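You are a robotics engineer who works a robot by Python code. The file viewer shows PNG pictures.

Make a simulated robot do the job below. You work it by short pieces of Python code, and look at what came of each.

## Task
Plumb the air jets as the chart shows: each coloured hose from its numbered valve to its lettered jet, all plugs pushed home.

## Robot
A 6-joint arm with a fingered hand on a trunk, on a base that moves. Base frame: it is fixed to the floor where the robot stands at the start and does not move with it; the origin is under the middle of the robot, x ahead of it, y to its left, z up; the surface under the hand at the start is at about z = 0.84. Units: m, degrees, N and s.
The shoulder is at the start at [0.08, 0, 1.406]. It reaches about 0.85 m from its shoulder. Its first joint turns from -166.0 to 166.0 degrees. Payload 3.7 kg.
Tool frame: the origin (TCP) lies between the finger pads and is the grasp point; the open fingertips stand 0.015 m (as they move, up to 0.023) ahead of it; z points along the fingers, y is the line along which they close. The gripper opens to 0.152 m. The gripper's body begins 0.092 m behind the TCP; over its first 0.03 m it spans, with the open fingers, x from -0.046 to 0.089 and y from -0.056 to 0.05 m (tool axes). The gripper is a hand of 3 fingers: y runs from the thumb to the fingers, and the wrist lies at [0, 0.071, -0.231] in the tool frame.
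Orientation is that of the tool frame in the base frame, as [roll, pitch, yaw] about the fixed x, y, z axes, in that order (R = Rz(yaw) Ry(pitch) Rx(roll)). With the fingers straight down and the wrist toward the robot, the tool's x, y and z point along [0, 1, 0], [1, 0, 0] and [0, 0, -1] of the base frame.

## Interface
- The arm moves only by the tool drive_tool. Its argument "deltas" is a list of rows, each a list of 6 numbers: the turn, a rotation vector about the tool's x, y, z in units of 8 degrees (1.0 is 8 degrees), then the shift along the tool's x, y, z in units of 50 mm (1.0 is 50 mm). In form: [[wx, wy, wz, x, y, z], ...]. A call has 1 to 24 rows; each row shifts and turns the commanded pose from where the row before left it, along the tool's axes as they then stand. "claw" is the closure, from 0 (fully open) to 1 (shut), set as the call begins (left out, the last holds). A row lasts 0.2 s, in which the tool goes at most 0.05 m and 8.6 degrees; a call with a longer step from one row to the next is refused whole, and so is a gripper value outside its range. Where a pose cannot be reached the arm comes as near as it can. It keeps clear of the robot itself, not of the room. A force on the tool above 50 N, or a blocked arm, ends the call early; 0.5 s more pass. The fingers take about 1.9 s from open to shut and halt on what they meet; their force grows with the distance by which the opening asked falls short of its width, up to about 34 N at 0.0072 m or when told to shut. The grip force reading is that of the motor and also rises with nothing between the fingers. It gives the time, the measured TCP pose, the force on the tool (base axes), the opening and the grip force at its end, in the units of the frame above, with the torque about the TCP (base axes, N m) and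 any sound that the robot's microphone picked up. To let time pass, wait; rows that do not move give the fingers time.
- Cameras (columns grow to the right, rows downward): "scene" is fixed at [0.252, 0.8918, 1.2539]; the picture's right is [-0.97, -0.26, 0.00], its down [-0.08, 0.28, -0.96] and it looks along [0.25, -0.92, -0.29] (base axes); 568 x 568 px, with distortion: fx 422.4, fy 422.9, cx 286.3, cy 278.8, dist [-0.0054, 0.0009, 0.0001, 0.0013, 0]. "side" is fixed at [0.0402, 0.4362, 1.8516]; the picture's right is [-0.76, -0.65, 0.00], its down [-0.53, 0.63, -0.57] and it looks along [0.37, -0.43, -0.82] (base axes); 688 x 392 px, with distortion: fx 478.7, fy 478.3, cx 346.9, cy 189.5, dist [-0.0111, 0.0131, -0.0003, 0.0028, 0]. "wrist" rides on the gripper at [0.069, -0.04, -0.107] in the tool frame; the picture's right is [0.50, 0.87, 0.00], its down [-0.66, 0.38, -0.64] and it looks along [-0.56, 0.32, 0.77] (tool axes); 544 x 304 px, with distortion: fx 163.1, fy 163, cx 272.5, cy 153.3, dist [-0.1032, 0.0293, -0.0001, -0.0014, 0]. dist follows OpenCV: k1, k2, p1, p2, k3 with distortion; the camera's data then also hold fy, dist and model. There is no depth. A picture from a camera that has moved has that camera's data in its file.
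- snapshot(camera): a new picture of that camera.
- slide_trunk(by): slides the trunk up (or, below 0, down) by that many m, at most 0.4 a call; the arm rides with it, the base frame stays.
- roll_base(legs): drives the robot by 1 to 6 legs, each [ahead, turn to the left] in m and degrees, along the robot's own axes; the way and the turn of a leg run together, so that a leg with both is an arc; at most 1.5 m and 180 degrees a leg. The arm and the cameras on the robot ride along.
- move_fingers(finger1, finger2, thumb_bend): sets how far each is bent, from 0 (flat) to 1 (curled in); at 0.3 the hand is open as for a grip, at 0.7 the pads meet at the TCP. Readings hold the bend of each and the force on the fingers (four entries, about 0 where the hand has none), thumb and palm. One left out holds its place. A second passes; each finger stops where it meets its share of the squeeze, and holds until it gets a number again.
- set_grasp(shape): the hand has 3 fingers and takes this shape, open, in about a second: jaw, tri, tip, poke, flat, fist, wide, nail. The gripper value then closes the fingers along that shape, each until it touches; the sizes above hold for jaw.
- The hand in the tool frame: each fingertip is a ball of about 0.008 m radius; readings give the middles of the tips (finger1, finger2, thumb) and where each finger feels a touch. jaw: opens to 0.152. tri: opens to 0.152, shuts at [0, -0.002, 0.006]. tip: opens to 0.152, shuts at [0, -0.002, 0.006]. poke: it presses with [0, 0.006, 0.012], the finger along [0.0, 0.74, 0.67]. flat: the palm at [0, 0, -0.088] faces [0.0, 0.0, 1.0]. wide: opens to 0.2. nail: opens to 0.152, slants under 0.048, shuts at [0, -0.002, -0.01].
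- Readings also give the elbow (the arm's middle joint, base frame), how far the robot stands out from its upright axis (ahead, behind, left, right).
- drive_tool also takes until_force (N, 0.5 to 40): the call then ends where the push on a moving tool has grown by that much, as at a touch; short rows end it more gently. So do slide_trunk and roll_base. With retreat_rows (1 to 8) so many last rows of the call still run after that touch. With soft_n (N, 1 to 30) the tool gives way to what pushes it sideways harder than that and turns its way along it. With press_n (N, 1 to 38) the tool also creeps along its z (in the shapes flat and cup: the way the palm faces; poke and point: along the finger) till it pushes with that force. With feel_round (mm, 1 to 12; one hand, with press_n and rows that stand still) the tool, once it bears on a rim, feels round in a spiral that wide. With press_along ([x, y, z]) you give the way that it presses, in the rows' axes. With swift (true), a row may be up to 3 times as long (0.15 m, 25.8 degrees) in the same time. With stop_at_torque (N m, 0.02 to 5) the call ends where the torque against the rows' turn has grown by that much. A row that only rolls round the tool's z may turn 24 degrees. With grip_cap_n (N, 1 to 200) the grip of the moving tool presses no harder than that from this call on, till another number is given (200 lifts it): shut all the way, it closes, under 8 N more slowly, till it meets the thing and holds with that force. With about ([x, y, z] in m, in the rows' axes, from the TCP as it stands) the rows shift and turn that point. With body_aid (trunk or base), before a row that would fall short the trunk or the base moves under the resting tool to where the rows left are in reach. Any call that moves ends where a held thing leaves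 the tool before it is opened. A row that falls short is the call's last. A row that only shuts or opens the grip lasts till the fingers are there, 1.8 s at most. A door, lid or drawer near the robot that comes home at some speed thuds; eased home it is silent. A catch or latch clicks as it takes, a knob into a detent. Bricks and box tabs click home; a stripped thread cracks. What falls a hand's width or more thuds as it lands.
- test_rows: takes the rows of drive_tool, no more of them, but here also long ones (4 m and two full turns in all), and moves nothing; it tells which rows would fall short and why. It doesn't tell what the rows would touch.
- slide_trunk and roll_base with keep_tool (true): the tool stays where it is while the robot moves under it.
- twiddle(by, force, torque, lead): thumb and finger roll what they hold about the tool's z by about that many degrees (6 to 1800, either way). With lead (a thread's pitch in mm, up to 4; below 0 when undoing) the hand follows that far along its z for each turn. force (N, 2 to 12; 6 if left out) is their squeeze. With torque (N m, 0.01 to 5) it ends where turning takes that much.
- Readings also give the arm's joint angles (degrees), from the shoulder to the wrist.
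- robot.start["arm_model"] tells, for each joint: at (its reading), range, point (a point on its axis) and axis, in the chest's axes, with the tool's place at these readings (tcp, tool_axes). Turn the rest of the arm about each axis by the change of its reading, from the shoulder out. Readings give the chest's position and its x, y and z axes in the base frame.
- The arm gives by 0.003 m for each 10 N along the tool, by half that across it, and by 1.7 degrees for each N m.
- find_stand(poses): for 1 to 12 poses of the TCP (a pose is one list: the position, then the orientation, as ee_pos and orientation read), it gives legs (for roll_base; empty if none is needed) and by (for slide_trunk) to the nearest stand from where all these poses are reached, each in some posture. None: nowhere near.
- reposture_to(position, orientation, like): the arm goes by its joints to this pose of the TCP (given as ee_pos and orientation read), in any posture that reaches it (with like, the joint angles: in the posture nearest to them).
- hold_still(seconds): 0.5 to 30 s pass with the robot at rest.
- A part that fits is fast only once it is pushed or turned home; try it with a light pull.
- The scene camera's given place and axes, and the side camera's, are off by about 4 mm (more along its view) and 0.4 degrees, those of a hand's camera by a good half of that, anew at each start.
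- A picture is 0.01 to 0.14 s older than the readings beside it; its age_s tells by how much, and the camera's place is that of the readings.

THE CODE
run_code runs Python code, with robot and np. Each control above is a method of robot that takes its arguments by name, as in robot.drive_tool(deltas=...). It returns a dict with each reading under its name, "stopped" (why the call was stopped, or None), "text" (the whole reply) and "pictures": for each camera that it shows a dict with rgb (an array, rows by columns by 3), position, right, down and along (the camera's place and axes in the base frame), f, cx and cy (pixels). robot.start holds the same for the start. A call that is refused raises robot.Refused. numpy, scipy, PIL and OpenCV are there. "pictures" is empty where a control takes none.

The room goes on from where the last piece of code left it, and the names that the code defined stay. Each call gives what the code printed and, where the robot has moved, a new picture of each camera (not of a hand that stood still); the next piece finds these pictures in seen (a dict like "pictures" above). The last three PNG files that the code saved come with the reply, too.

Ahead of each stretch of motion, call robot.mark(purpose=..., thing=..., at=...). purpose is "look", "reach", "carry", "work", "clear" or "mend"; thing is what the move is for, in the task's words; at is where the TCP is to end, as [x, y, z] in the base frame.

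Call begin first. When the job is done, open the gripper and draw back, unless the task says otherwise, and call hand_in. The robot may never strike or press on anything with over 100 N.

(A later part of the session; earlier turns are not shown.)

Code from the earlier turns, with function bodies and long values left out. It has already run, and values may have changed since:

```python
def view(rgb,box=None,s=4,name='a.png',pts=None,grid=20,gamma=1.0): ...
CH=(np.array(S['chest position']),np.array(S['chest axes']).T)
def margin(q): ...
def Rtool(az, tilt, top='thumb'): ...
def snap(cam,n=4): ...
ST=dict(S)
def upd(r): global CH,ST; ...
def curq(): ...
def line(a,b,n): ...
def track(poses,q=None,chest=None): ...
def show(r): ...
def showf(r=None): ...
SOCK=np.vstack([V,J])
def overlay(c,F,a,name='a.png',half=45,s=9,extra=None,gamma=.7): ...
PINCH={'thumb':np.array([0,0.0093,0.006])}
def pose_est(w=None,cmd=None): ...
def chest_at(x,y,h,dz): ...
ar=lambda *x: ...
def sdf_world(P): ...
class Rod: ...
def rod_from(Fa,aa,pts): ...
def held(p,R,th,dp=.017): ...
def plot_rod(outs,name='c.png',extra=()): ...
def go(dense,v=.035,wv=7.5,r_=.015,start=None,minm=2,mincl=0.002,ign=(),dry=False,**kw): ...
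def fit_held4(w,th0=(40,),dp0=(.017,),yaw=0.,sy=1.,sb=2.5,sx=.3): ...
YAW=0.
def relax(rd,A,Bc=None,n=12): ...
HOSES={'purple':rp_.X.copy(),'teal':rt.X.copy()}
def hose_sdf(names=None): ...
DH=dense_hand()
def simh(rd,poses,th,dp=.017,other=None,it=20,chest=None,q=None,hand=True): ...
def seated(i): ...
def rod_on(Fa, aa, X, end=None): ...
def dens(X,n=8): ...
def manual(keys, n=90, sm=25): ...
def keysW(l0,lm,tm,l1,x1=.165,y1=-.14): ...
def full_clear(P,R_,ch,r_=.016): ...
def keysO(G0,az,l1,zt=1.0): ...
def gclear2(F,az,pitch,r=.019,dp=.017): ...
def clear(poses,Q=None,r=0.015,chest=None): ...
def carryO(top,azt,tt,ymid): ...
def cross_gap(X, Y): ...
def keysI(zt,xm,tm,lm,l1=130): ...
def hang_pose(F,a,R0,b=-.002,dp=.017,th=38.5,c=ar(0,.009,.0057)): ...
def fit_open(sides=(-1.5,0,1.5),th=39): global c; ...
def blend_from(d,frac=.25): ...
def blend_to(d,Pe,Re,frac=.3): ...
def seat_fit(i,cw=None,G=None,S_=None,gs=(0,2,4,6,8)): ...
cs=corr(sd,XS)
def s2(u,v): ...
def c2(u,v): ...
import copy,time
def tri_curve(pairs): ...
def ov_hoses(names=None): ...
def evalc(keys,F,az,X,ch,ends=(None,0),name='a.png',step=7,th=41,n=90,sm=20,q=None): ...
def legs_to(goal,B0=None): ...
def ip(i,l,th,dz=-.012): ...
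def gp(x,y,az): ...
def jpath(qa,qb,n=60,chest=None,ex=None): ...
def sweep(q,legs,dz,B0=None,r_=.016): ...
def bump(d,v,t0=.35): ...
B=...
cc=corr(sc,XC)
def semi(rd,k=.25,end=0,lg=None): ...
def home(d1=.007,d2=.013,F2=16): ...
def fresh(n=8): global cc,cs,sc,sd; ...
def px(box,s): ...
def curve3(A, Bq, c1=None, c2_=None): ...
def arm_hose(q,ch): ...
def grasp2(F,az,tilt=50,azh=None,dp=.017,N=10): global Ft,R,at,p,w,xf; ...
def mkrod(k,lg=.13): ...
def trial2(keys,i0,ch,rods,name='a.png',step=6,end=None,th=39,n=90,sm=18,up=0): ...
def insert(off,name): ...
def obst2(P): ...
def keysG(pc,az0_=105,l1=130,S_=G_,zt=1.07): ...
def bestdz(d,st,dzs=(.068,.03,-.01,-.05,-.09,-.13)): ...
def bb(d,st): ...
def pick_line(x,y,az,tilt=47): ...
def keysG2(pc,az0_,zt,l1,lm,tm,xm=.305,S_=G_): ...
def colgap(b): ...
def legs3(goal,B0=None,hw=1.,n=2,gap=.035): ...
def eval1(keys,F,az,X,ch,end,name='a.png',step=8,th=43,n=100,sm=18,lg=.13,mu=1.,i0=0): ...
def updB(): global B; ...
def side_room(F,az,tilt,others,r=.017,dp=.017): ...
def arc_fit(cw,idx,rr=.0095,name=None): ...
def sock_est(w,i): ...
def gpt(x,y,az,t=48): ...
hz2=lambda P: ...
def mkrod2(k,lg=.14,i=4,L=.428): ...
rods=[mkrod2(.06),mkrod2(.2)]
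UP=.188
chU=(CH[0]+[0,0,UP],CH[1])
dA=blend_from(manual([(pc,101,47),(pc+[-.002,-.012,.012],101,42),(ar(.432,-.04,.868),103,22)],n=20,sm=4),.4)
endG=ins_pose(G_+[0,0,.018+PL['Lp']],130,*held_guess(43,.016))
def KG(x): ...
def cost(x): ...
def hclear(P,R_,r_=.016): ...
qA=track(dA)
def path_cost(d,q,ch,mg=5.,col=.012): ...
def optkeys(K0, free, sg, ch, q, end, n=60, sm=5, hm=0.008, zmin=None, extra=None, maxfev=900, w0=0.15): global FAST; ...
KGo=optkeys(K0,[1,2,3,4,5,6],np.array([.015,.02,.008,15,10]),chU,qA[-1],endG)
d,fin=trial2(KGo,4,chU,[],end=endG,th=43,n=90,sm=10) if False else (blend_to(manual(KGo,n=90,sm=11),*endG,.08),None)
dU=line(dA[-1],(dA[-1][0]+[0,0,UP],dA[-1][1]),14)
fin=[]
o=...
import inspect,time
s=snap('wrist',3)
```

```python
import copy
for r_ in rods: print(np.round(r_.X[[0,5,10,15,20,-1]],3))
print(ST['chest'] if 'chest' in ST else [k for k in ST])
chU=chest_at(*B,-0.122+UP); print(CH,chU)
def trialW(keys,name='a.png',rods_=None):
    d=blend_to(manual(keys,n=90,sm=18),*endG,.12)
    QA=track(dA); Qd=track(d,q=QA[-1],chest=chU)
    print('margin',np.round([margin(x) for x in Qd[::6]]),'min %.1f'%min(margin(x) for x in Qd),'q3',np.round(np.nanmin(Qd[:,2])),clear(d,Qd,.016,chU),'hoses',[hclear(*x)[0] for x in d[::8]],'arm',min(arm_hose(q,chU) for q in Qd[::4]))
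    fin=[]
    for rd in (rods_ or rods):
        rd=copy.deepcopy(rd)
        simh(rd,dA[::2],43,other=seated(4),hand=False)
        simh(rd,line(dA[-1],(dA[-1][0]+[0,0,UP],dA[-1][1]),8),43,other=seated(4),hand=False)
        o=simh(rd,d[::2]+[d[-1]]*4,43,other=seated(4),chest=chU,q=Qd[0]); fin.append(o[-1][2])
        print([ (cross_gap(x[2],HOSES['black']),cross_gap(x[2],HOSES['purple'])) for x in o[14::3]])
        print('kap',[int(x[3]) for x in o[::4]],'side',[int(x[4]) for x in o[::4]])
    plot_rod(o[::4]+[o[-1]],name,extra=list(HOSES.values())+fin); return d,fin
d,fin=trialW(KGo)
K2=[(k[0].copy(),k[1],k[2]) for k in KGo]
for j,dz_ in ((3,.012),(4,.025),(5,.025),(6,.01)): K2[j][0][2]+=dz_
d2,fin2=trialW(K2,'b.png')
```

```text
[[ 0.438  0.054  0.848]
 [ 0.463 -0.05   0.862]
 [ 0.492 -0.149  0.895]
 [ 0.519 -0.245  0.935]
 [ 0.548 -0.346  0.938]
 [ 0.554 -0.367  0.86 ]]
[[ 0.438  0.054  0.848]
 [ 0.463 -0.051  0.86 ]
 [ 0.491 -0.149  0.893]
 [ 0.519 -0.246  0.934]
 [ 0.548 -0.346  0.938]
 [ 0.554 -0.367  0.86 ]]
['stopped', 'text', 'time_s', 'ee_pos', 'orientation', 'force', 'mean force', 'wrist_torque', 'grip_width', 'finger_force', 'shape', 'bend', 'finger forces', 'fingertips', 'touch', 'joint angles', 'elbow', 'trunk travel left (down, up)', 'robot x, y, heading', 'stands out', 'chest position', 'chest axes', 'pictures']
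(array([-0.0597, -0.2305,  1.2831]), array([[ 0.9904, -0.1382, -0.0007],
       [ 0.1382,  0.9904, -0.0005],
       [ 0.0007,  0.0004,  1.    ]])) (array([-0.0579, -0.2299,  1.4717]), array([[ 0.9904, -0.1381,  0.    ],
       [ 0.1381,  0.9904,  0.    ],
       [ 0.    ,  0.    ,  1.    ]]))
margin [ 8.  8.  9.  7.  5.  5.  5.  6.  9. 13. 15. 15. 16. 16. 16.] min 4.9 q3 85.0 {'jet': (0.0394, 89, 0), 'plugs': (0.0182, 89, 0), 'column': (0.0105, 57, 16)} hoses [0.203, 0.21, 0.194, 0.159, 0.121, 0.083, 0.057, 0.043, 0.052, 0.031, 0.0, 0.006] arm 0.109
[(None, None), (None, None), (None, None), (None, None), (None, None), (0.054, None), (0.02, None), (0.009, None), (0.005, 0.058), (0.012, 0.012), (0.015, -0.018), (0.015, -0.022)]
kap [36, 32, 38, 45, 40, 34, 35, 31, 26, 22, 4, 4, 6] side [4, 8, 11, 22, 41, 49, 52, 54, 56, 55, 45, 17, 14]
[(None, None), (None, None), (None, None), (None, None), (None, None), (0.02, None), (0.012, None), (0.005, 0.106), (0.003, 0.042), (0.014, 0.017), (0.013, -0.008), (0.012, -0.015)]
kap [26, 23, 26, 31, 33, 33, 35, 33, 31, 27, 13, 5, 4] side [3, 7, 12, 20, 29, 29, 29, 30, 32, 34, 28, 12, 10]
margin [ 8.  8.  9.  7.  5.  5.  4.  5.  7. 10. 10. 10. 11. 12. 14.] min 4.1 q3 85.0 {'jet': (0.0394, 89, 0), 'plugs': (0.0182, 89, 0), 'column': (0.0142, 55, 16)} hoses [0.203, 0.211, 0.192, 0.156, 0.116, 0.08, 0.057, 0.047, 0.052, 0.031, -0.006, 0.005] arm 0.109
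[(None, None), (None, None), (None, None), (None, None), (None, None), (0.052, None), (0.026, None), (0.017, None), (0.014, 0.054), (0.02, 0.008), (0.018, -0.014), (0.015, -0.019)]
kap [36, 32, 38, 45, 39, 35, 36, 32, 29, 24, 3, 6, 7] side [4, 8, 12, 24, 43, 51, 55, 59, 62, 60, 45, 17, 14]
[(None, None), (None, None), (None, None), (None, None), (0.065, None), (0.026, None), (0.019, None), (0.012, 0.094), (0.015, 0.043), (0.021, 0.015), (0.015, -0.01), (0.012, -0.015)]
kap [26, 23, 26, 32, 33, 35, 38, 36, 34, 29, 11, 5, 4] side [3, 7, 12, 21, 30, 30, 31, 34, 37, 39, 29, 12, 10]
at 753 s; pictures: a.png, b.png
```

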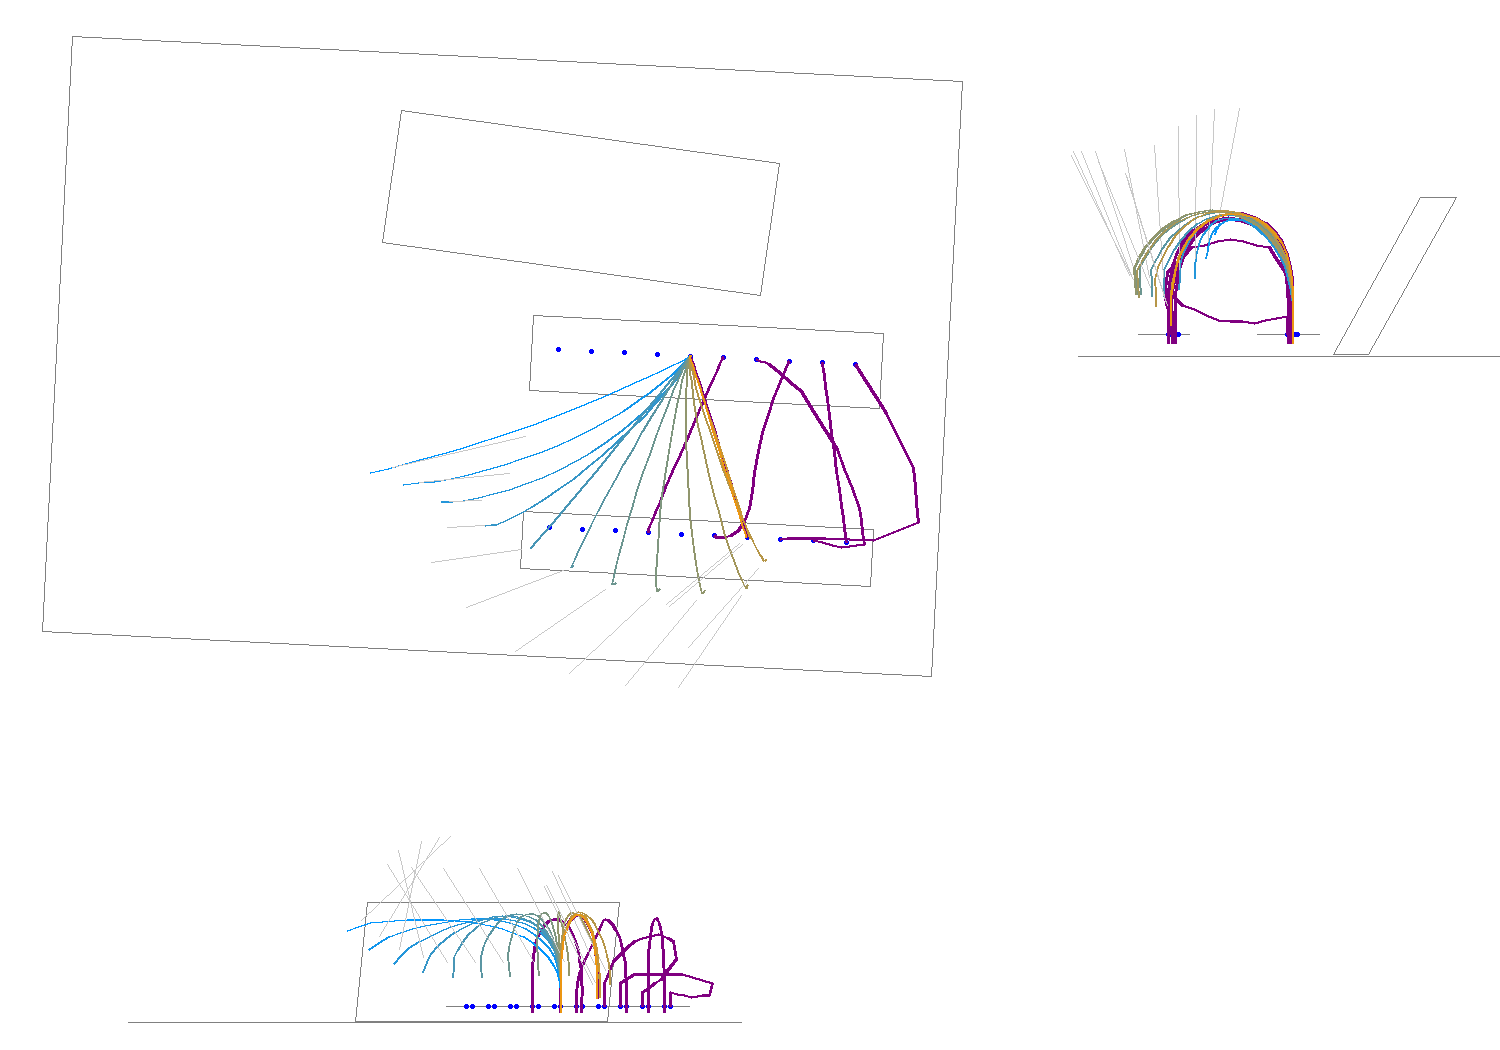

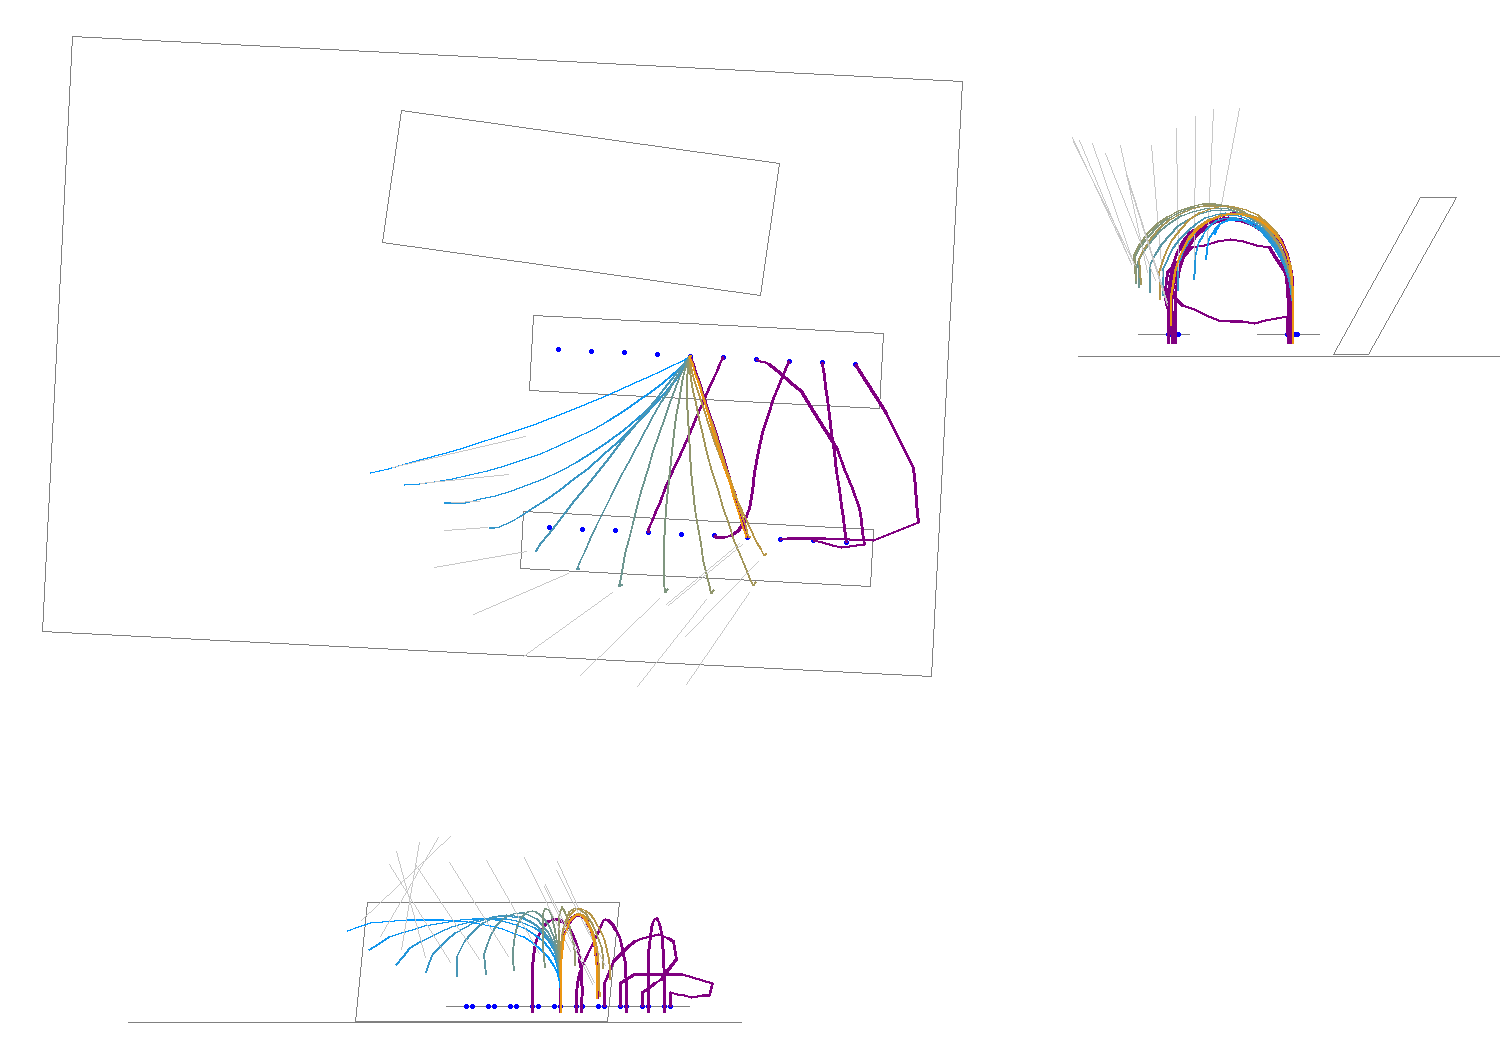

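```python
robot.mark(purpose='carry',thing='free plug of the white hose to jet G',at=[float(v) for v in endG[0]])
r=go(dA,v=.02,wv=5,ign=('table',)); showf()
if r is not None and not r['stopped'] and ST['fingertips'][0][0]-ST['fingertips'][1][0]>.021:
    r=upd(robot.slide_trunk(by=UP)); show(r); showf(); print(CH,ST['trunk travel left (down, up)'])
```

```text
rows 7 margin 7.7 step 6.2 q3min 60 {'table': (0.0048, 0, 4), 'valve': (0.0584, 0, 15), 'jet': (0.0482, 0, 17)} qend [   3.   28.   84.   66. -107.  106.]
t 754.8 stop None pos [0.4292, -0.0357, 0.8745] rpy [-158.1, 0.2, 13.3] F [0.1, 0.4, 0.2] w 0.037 ff 10.2 q [3.2, 27.9, 0.0, 83.9, 66.0, -107.3, 106.1] chest [-0.0596, -0.2318, 1.2838]
bend [0.67, 0.67, 1.0] forces [9.6, 10.1, 0.1, 0.0, 0.0, 0.1] tips [[0.012, 0.0069, 0.0041], [-0.0119, 0.0066, 0.0051], [0.0005, 0.0294, -0.0404]] {'touch': [[0.0066, 0.0081, 0.0073], [-0.0065, 0.0083, 0.0059], None]}
t 757.7 stop None pos [0.4317, -0.0351, 1.0613] rpy [-158.1, 0.2, 13.3] F [-0.4, -0.1, -0.6] w 0.0372 ff 9.8 q [3.1, 28.0, 0.0, 83.5, 65.9, -107.2, 105.9] chest [-0.0578, -0.231, 1.4724]
bend [0.67, 0.67, 1.0] forces [9.6, 10.2, 0.1, 0.0, 0.0, 0.0] tips [[0.012, 0.0069, 0.0041], [-0.0119, 0.0066, 0.0051], [0.0005, 0.0294, -0.0404]] {'touch': [[0.007, 0.0077, 0.007], [-0.0065, 0.0082, 0.0063], None]}
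(array([-0.0578, -0.231 ,  1.4724]), array([[ 0.9904, -0.1381,  0.0002],
       [ 0.1381,  0.9904,  0.0001],
       [-0.0002,  0.    ,  1.    ]])) [-0.832, 0.008]
at 758 s; pictures: scene, wrist, side
```

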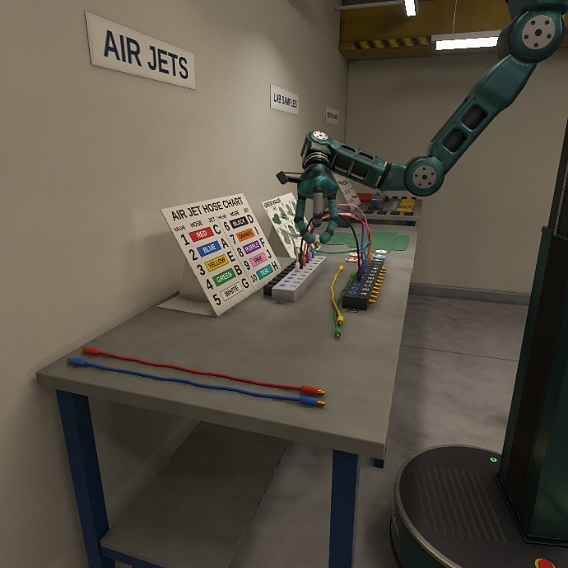

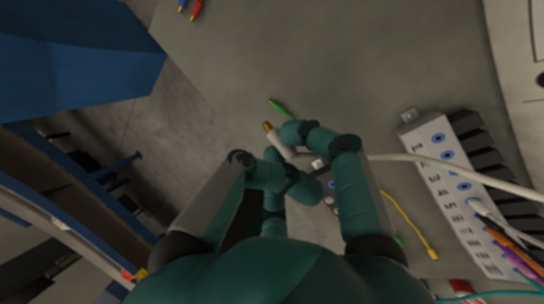

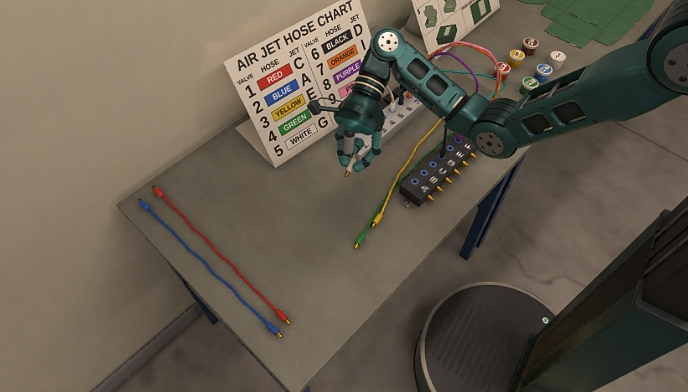

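```python
K3=[(k[0].copy(),k[1],k[2]) for k in KGo]
for j,dz_ in ((3,.008),(4,.022),(5,.016)): K3[j][0][2]+=dz_
dG=blend_from(blend_to(manual(K3,n=90,sm=18),*endG,.12),.1)
ys=np.array([x[0][1] for x in dG]); i1=int(np.argmax(ys<-.285)); print(i1,dG[i1][0])
go(dG,v=.03,wv=6,ign=('plugs',),dry=True)
r=go(dG[:i1+1],v=.03,wv=6,ign=('plugs',)); showf()
s=snap('side',3); view(s['rgb'],(340,10,560,200),s=6,name='a.png')
s=snap('scene',3); view(s['rgb'],(270,160,440,320),s=7,name='b.png')
```

```text
50 [ 0.2899 -0.2903  0.983 ]
rows 26 margin 4.7 step 15.2 q3min 85 {'jet': (0.039, 25, 0), 'plugs': (0.018, 25, 0), 'column': (0.0132, 17, 16)} qend [ 33.  -3. 102.  -1. -97.  25.]
rows 18 margin 4.6 step 11.0 q3min 85 {'column': (0.0248, 17, 16)} qend [   0.  -16.  126.   -7. -106.   58.]
t 761.7 stop None pos [0.2888, -0.2907, 0.9863] rpy [132.4, -0.1, 38.0] F [0.1, 0.8, 0.0] w 0.0369 ff 9.2 q [0.3, -16.5, 0.0, 127.2, -6.8, -106.7, 57.4] chest [-0.0582, -0.231, 1.4724]
bend [0.67, 0.67, 1.0] forces [9.0, 9.7, 0.0, 0.1, 0.0, 0.1] tips [[0.012, 0.0069, 0.0041], [-0.0119, 0.0066, 0.0051], [0.0001, 0.0288, -0.0401]] {'touch': [[0.0069, 0.0081, 0.0072], [-0.0065, 0.0078, 0.0066], None]}
at 762 s; pictures: scene, wrist, side, a.png, b.png
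```

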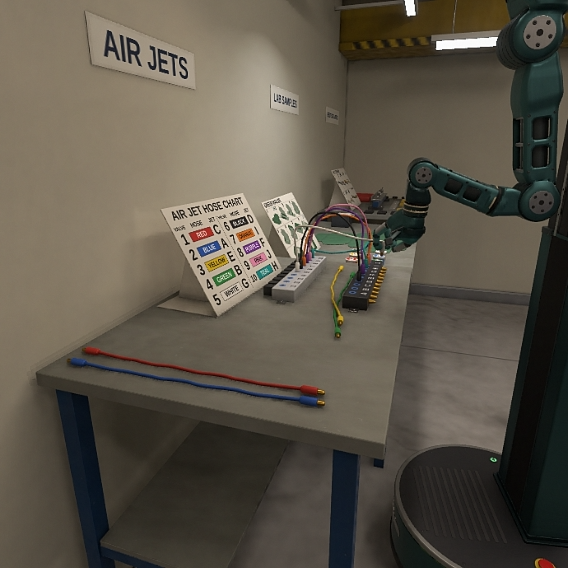

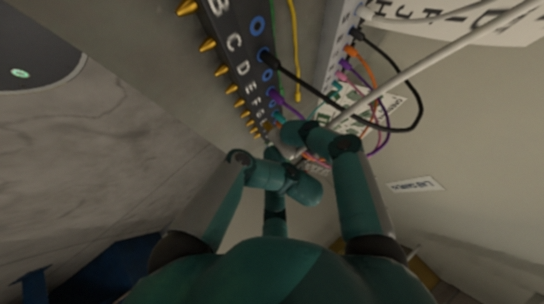

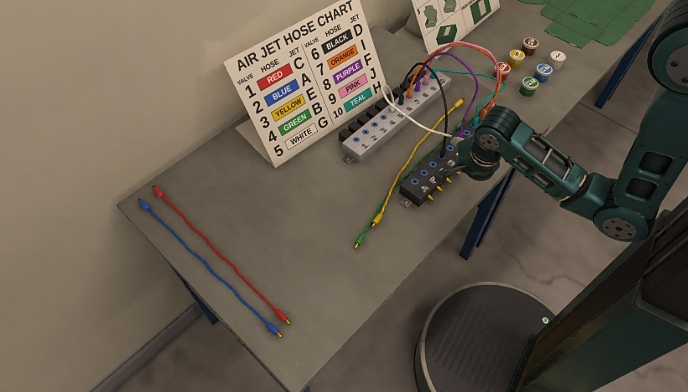

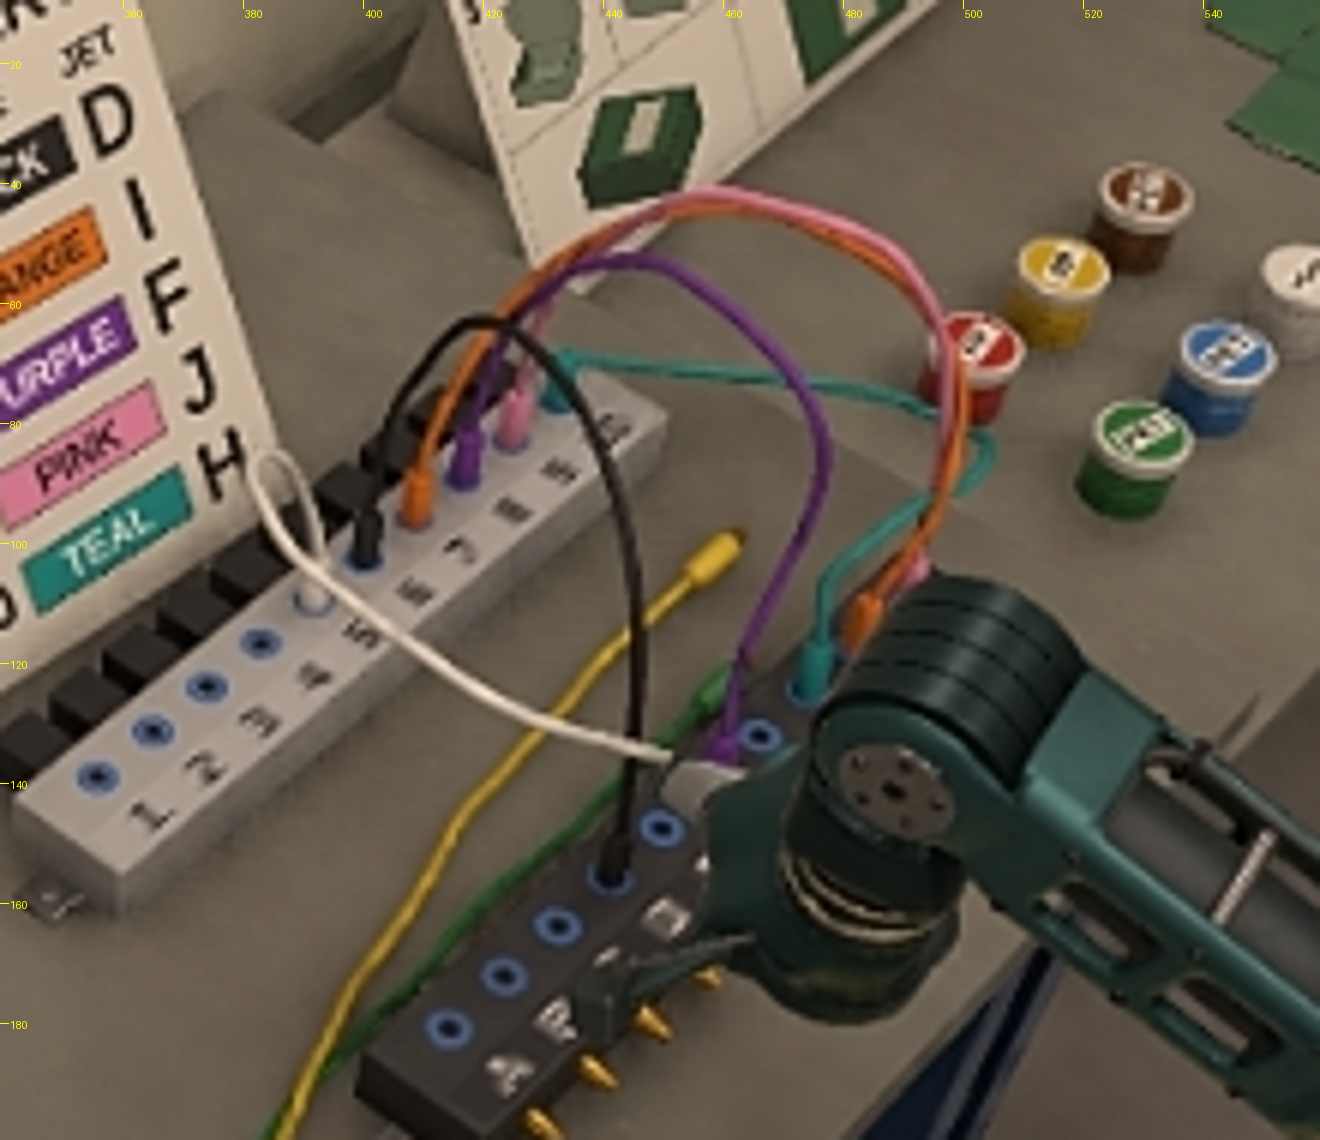

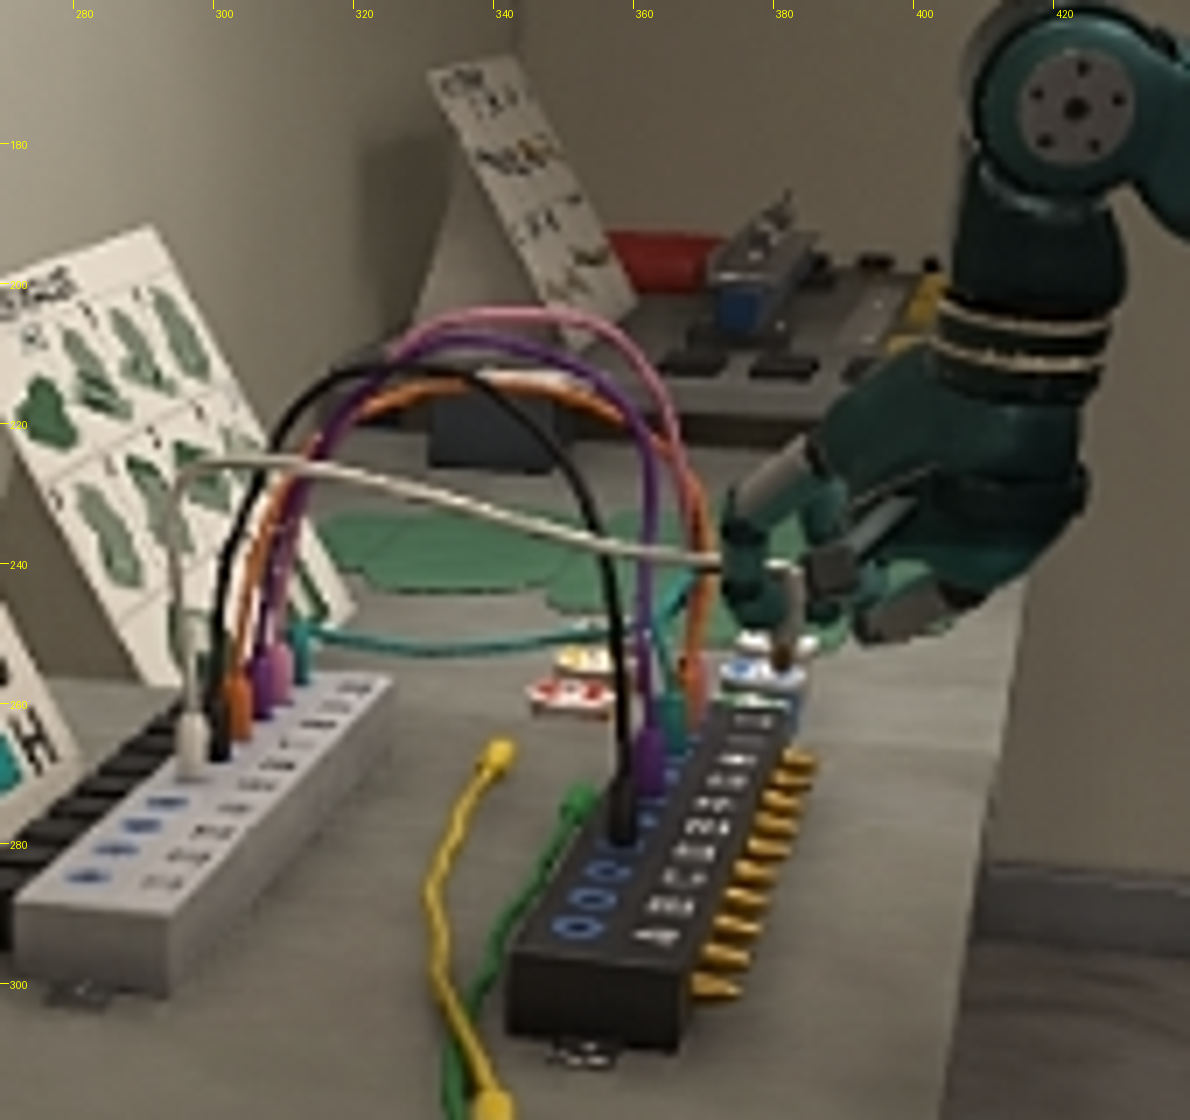

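```python
sd=snap('side',6); sc=snap('scene',6); w=snap('wrist',6)
view(sd['rgb'],(365,65,465,155),s=12,name='a.png',grid=10)
view(sc['rgb'],(285,205,395,285),s=12,name='b.png',grid=10)
view(w['rgb'],(240,0,544,190),s=5,name='c.png',grid=20)
```

```text
at 762 s; pictures: a.png, b.png, c.png
```

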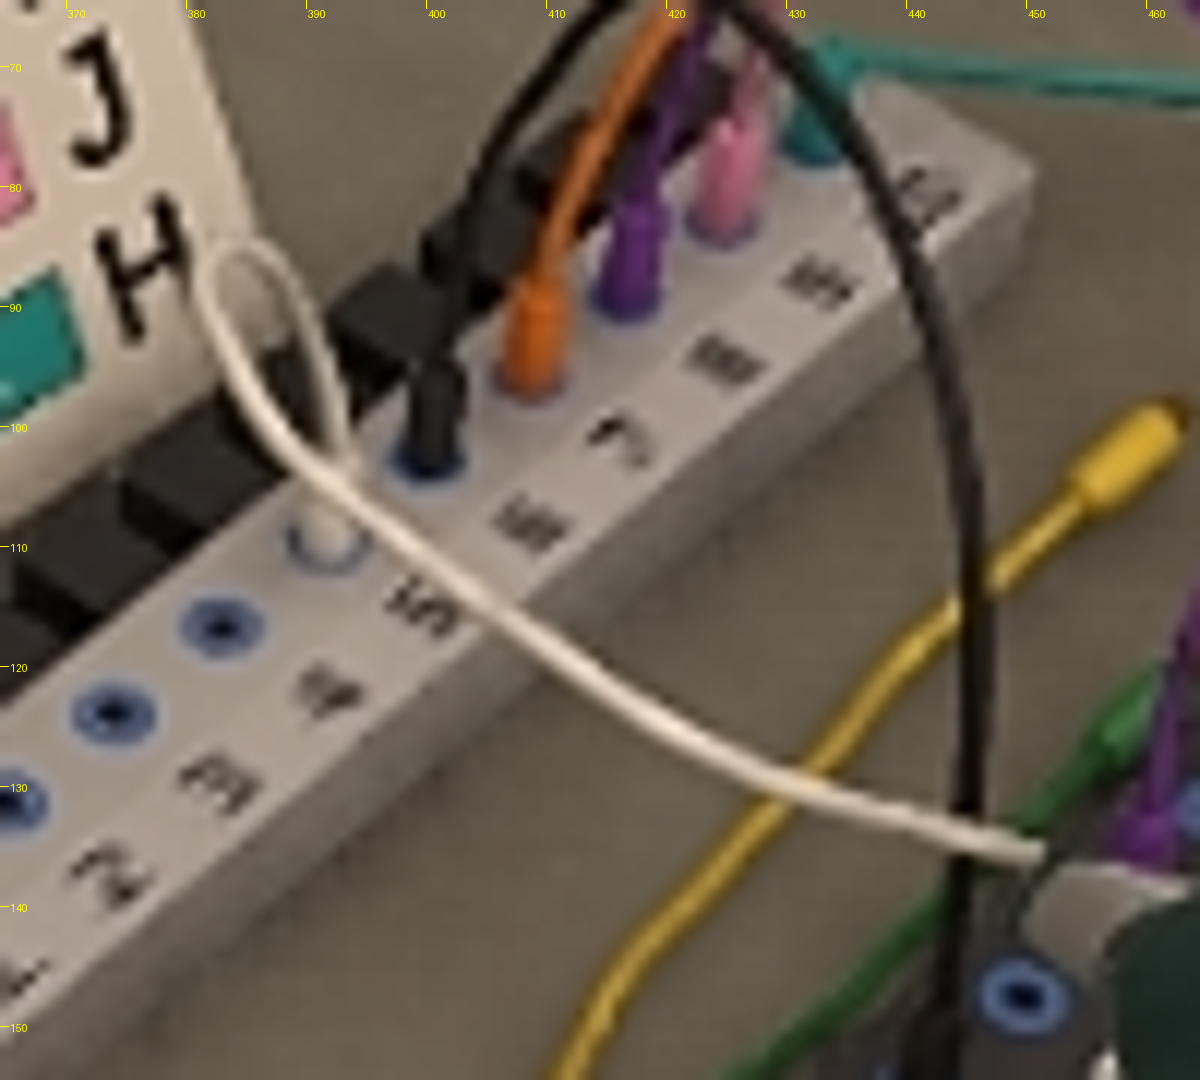

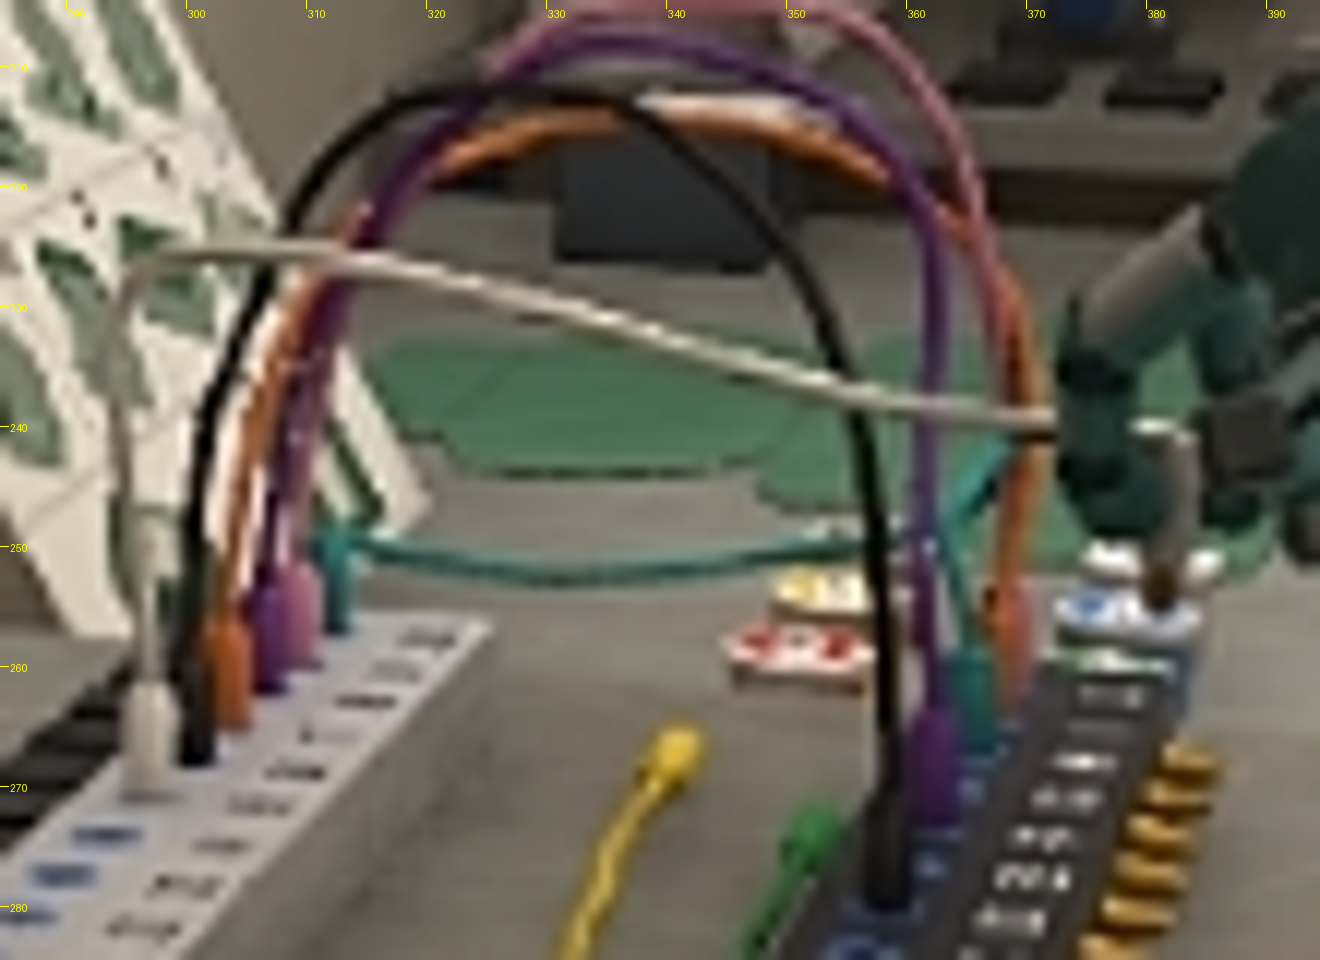

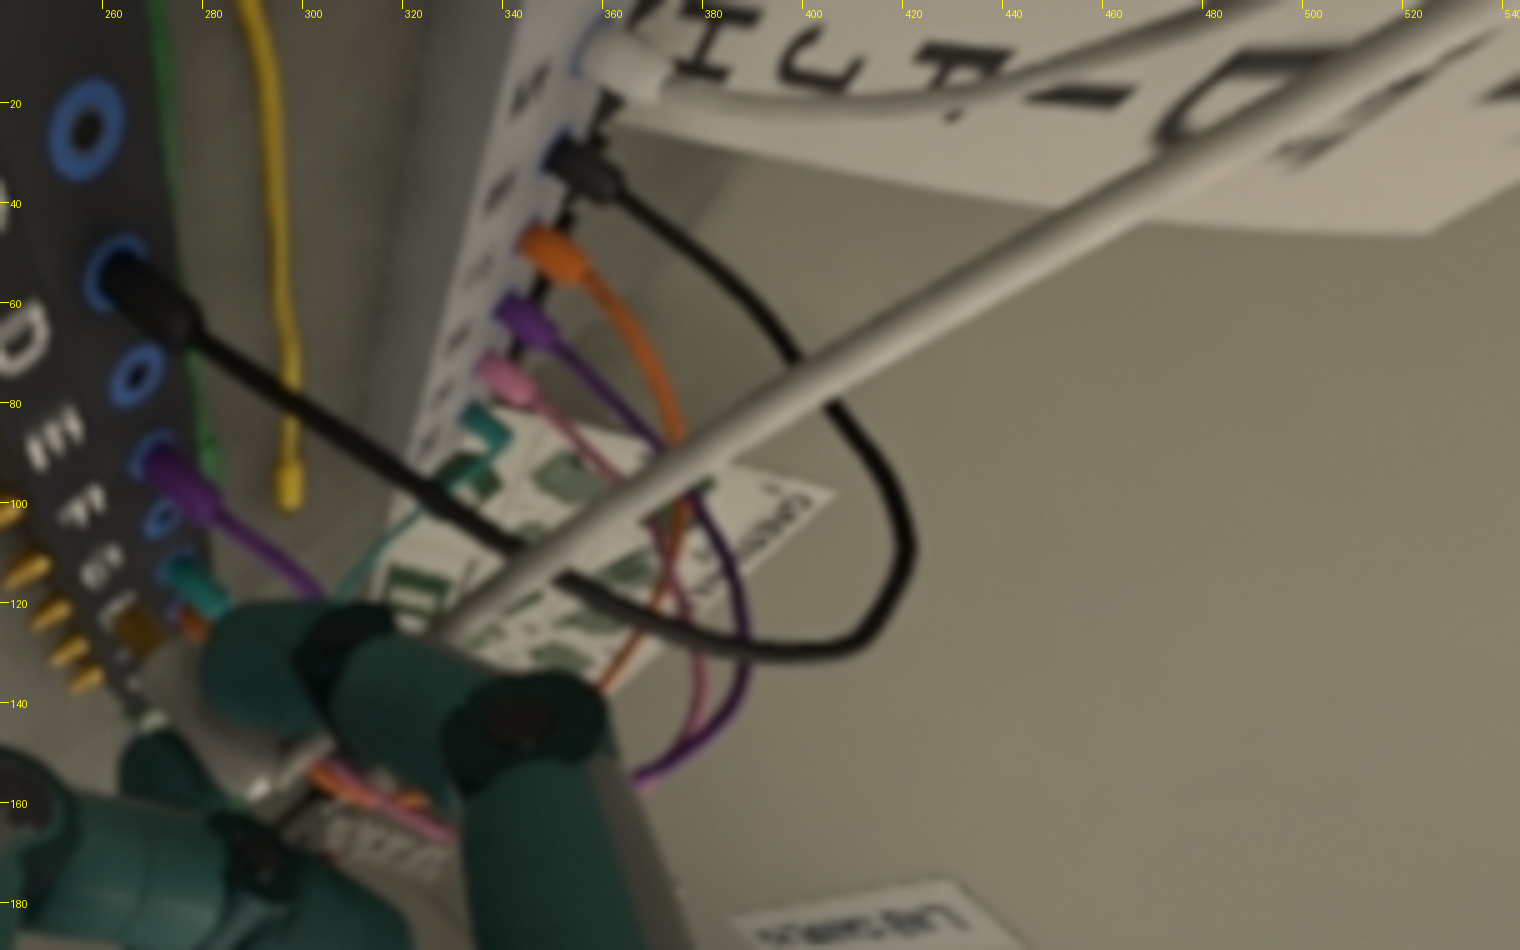

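```python
fa=px((365,65),12); fb=px((285,205),12)
A_=[fa(*u) for u in [(340,440),(322,350),(295,285),(250,245),(205,275),(235,365),(310,470),(450,580),(600,690),(760,770),(900,815),(1040,852)]]
B_=[fb(*u) for u in [(150,690),(147,620),(130,520),(120,420),(120,330),(140,275),(190,255),(280,250),(400,272),(600,322),(760,368),(900,402),(1050,420),(1150,428)]]
cs_,cc_=cs,cc
print(np.abs(sd['position']-cs['position']).max())
Xw=curve3(A_,B_); print(np.round(Xw,3))
p,R=pose_est(); w=snap('wrist',6); Ft,at,xf,s_,c=fit_held4(w,th0=(42,48,55),dp0=(.017,),yaw=YAW); print(np.round(xf,1),s_); overlay(c,Ft,at,'a.png',half=36,s=12,gamma=.55)
rear=p+R@(Ft-at*.029); print(rear,R@at)
P=np.vstack([SOCK[4]+[0,0,.029],Xw,rear]); print(np.linalg.norm(np.diff(P,axis=0),axis=1).sum())
print(np.round((P[-5:]-p)@R,3)); print(np.round(DH[0][:30],3),DH[1][:30])
```

```text
0.012038354998157308
[[ 0.559 -0.374  0.901]
 [ 0.56  -0.366  0.933]
 [ 0.518 -0.289  1.034]
 [ 0.524 -0.288  1.037]
 [ 0.521 -0.272  1.04 ]
 [ 0.51  -0.258  1.04 ]
 [ 0.481 -0.244  1.041]
 [ 0.446 -0.243  1.035]
 [ 0.411 -0.245  1.027]
 [ 0.38  -0.256  1.018]
 [ 0.355 -0.27   1.01 ]
 [ 0.333 -0.284  1.006]]
[39.5 17.1 -2.5 -0.7 -0. ] 0.4361033801965859
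[ 0.2943 -0.2974  1.0009] [ 0.0787 -0.1168 -0.99  ]
0.45158310935794804
[[ 0.125  0.056  0.002]
 [ 0.093  0.042  0.001]
 [ 0.065  0.034  0.002]
 [ 0.039  0.028  0.003]
 [ 0.     0.016 -0.003]]
[[ 0.01   0.006  0.007]
 [ 0.015  0.008  0.004]
 [ 0.019  0.011  0.   ]
 [ 0.023  0.013 -0.003]
 [ 0.023  0.013 -0.003]
 [ 0.029  0.017 -0.013]
 [ 0.036  0.021 -0.024]
 [ 0.042  0.024 -0.034]
 [ 0.042  0.024 -0.034]
 [ 0.04   0.023 -0.051]
 [ 0.037  0.021 -0.067]
 [ 0.035  0.02  -0.084]
 [-0.01   0.006  0.007]
 [-0.015  0.008  0.004]
 [-0.019  0.011  0.   ]
 [-0.023  0.013 -0.003]
 [-0.023  0.013 -0.003]
 [-0.029  0.017 -0.013]
 [-0.036  0.021 -0.024]
 [-0.042  0.024 -0.034]
 [-0.042  0.024 -0.034]
 [-0.04   0.023 -0.051]
 [-0.037  0.021 -0.067]
 [-0.035  0.02  -0.084]
 [ 0.     0.031 -0.04 ]
 [ 0.     0.024 -0.034]
 [ 0.     0.018 -0.027]
 [ 0.     0.012 -0.021]
 [ 0.     0.012 -0.021]
 [ 0.     0.001 -0.025]] [0.008  0.0083 0.0087 0.009  0.009  0.0093 0.0097 0.01   0.01   0.011  0.012  0.013  0.008  0.0083 0.0087 0.009  0.009  0.0093 0.0097 0.01   0.01   0.011  0.012  0.013  0.008  0.0085 0.009  0.0095
 0.0095 0.0097]
at 762 s; pictures: a.png
```

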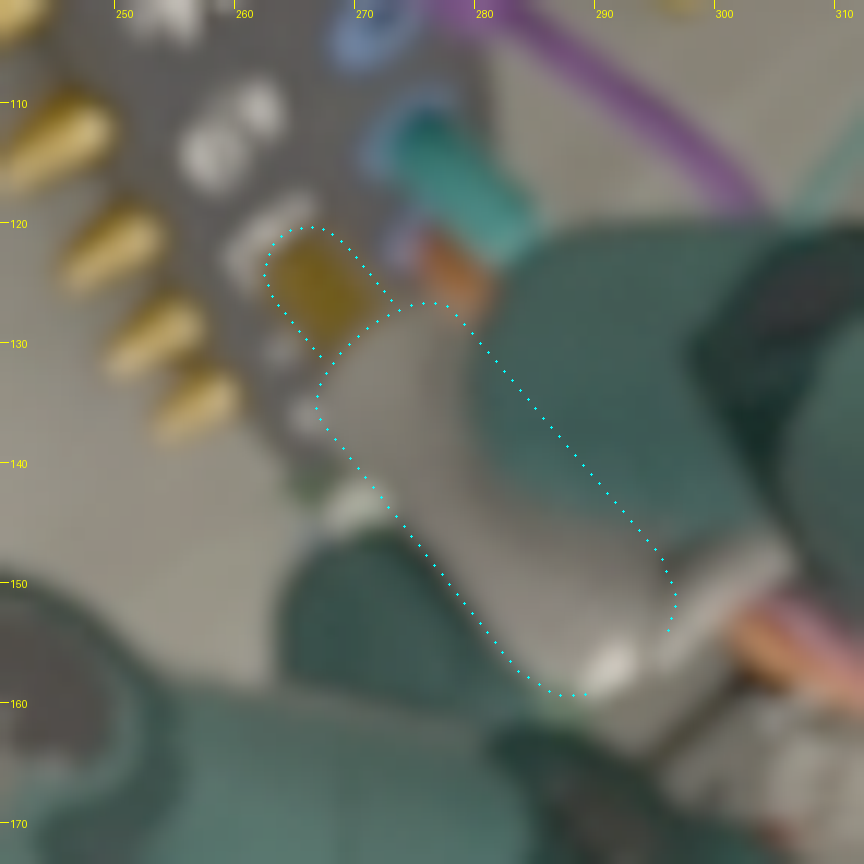

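```python
Fw=p+R@Ft; aw=R@at
Xobs=np.vstack([Xw[::-1][:10],[[.545,-.325,.99]],[[.556,-.36,.94]],SOCK[4]+[0,0,.029],SOCK[4]-[0,0,.015]])
fits={}
for lg in (.09,.11,.13,.16):
  for k in (0.0001,.03):
    rd=Rod(rod_from(Fw,aw,Xobs),lg,.15,.5,.428); semi(rd,k,0)
    o=simh(rd,[(p,R)]*25,40,other=seated(4),it=30); X=o[-1][2]
    e=np.sqrt(np.mean([np.linalg.norm(dens(X,6)-x,axis=1).min()**2 for x in Xw[3:]]))
    print(lg,k,'err %.3f'%e,np.round(X[[5,9,13,17,20]],3).tolist(),'hand %.3f'%o[-1][5]); fits[(lg,k)]=rd
q_=curq()
for z in (1.06,1.10,1.14):
  for x in (.31,.36):
    for az in (135,155,175):
        row=[]
        for tl in (-45,-55,-65,-75):
            P_,R_=ar(x,-.37,z)-Rtool(az,tl)@PINCH['thumb'],Rtool(az,tl); q=track([(P_,R_)])[0]; cl=clear([(P_,R_)],[q],.016)
            row.append('%3d/%.3f'%(margin(q),cl.get('column',(.06,))[0]))
        print(z,x,az,row)
```

```text
0.09 0.0001 err 0.107 [[0.31, -0.29, 0.938], [0.365, -0.272, 0.878], [0.448, -0.266, 0.88], [0.508, -0.298, 0.929], [0.544, -0.347, 0.938]] hand -0.000
0.09 0.03 err 0.107 [[0.31, -0.29, 0.938], [0.366, -0.272, 0.878], [0.448, -0.266, 0.88], [0.509, -0.297, 0.929], [0.544, -0.347, 0.938]] hand -0.000
0.11 0.0001 err 0.076 [[0.346, -0.276, 0.968], [0.414, -0.238, 0.935], [0.496, -0.234, 0.944], [0.547, -0.295, 0.966], [0.555, -0.352, 0.943]] hand -0.002
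0.11 0.03 err 0.052 [[0.352, -0.271, 0.99], [0.425, -0.231, 0.974], [0.507, -0.235, 0.977], [0.555, -0.302, 0.978], [0.557, -0.355, 0.944]] hand -0.002
0.13 0.0001 err 0.014 [[0.347, -0.27, 1.023], [0.426, -0.25, 1.045], [0.506, -0.274, 1.044], [0.55, -0.33, 1.001], [0.556, -0.361, 0.946]] hand -0.001
0.13 0.03 err 0.016 [[0.345, -0.268, 1.025], [0.424, -0.248, 1.047], [0.503, -0.274, 1.044], [0.548, -0.329, 1.001], [0.555, -0.361, 0.946]] hand -0.000
0.16 0.0001 err 0.083 [[0.34, -0.31, 1.043], [0.412, -0.329, 1.082], [0.492, -0.35, 1.073], [0.543, -0.364, 1.009], [0.554, -0.367, 0.947]] hand 0.013
0.16 0.03 err 0.080 [[0.339, -0.307, 1.045], [0.411, -0.324, 1.083], [0.491, -0.346, 1.072], [0.542, -0.362, 1.009], [0.554, -0.367, 0.947]] hand 0.013
1.06 0.31 135 ['-11/0.060', '  4/0.034', ' 10/-0.006', ' 15/-0.035']
1.06 0.31 155 ['-10/0.060', '  6/0.031', '  8/-0.004', ' 13/-0.028']
1.06 0.31 175 ['-11/0.060', '  3/0.059', ' 12/0.047', ' 17/0.046']
1.06 0.36 135 ['-10/0.060', '  3/0.060', ' 17/0.045', ' 21/0.017']
1.06 0.36 155 ['-10/0.060', '  5/0.060', ' 13/0.028', ' 17/-0.002']
1.06 0.36 175 ['-10/0.060', '  3/0.060', ' 16/0.056', ' 20/0.042']
1.1 0.31 135 ['-21/0.060', ' -6/0.059', '  3/0.011', '  7/-0.027']
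1.1 0.31 155 ['-21/0.060', ' -3/0.051', '  0/0.009', '  5/-0.022']
1.1 0.31 175 ['-22/0.060', ' -7/0.060', '  4/0.055', '  9/0.050']
1.1 0.36 135 ['-20/0.060', ' -6/0.060', '  8/0.060', ' 13/0.027']
1.1 0.36 155 ['-20/0.060', ' -4/0.060', '  6/0.044', '  9/0.006']
1.1 0.36 175 ['-20/0.060', ' -6/0.060', '  9/0.060', ' 13/0.049']
1.14 0.31 135 ['-33/0.060', '-18/0.060', ' -3/0.039', '  0/-0.009']
1.14 0.31 155 ['-33/0.060', '-16/0.060', ' -6/0.031', ' -2/-0.010']
1.14 0.31 175 ['-33/0.060', '-19/0.060', ' -2/0.060', '  1/0.057']
1.14 0.36 135 ['-30/0.060', '-17/0.060', ' -1/0.060', '  6/0.047']
1.14 0.36 155 ['-30/0.060', '-15/0.060', '  0/0.060', '  2/0.023']
1.14 0.36 175 ['-30/0.060', '-17/0.060', '  0/0.060', '  6/0.060']
at 762 s; pictures: none, as the robot has not moved
```

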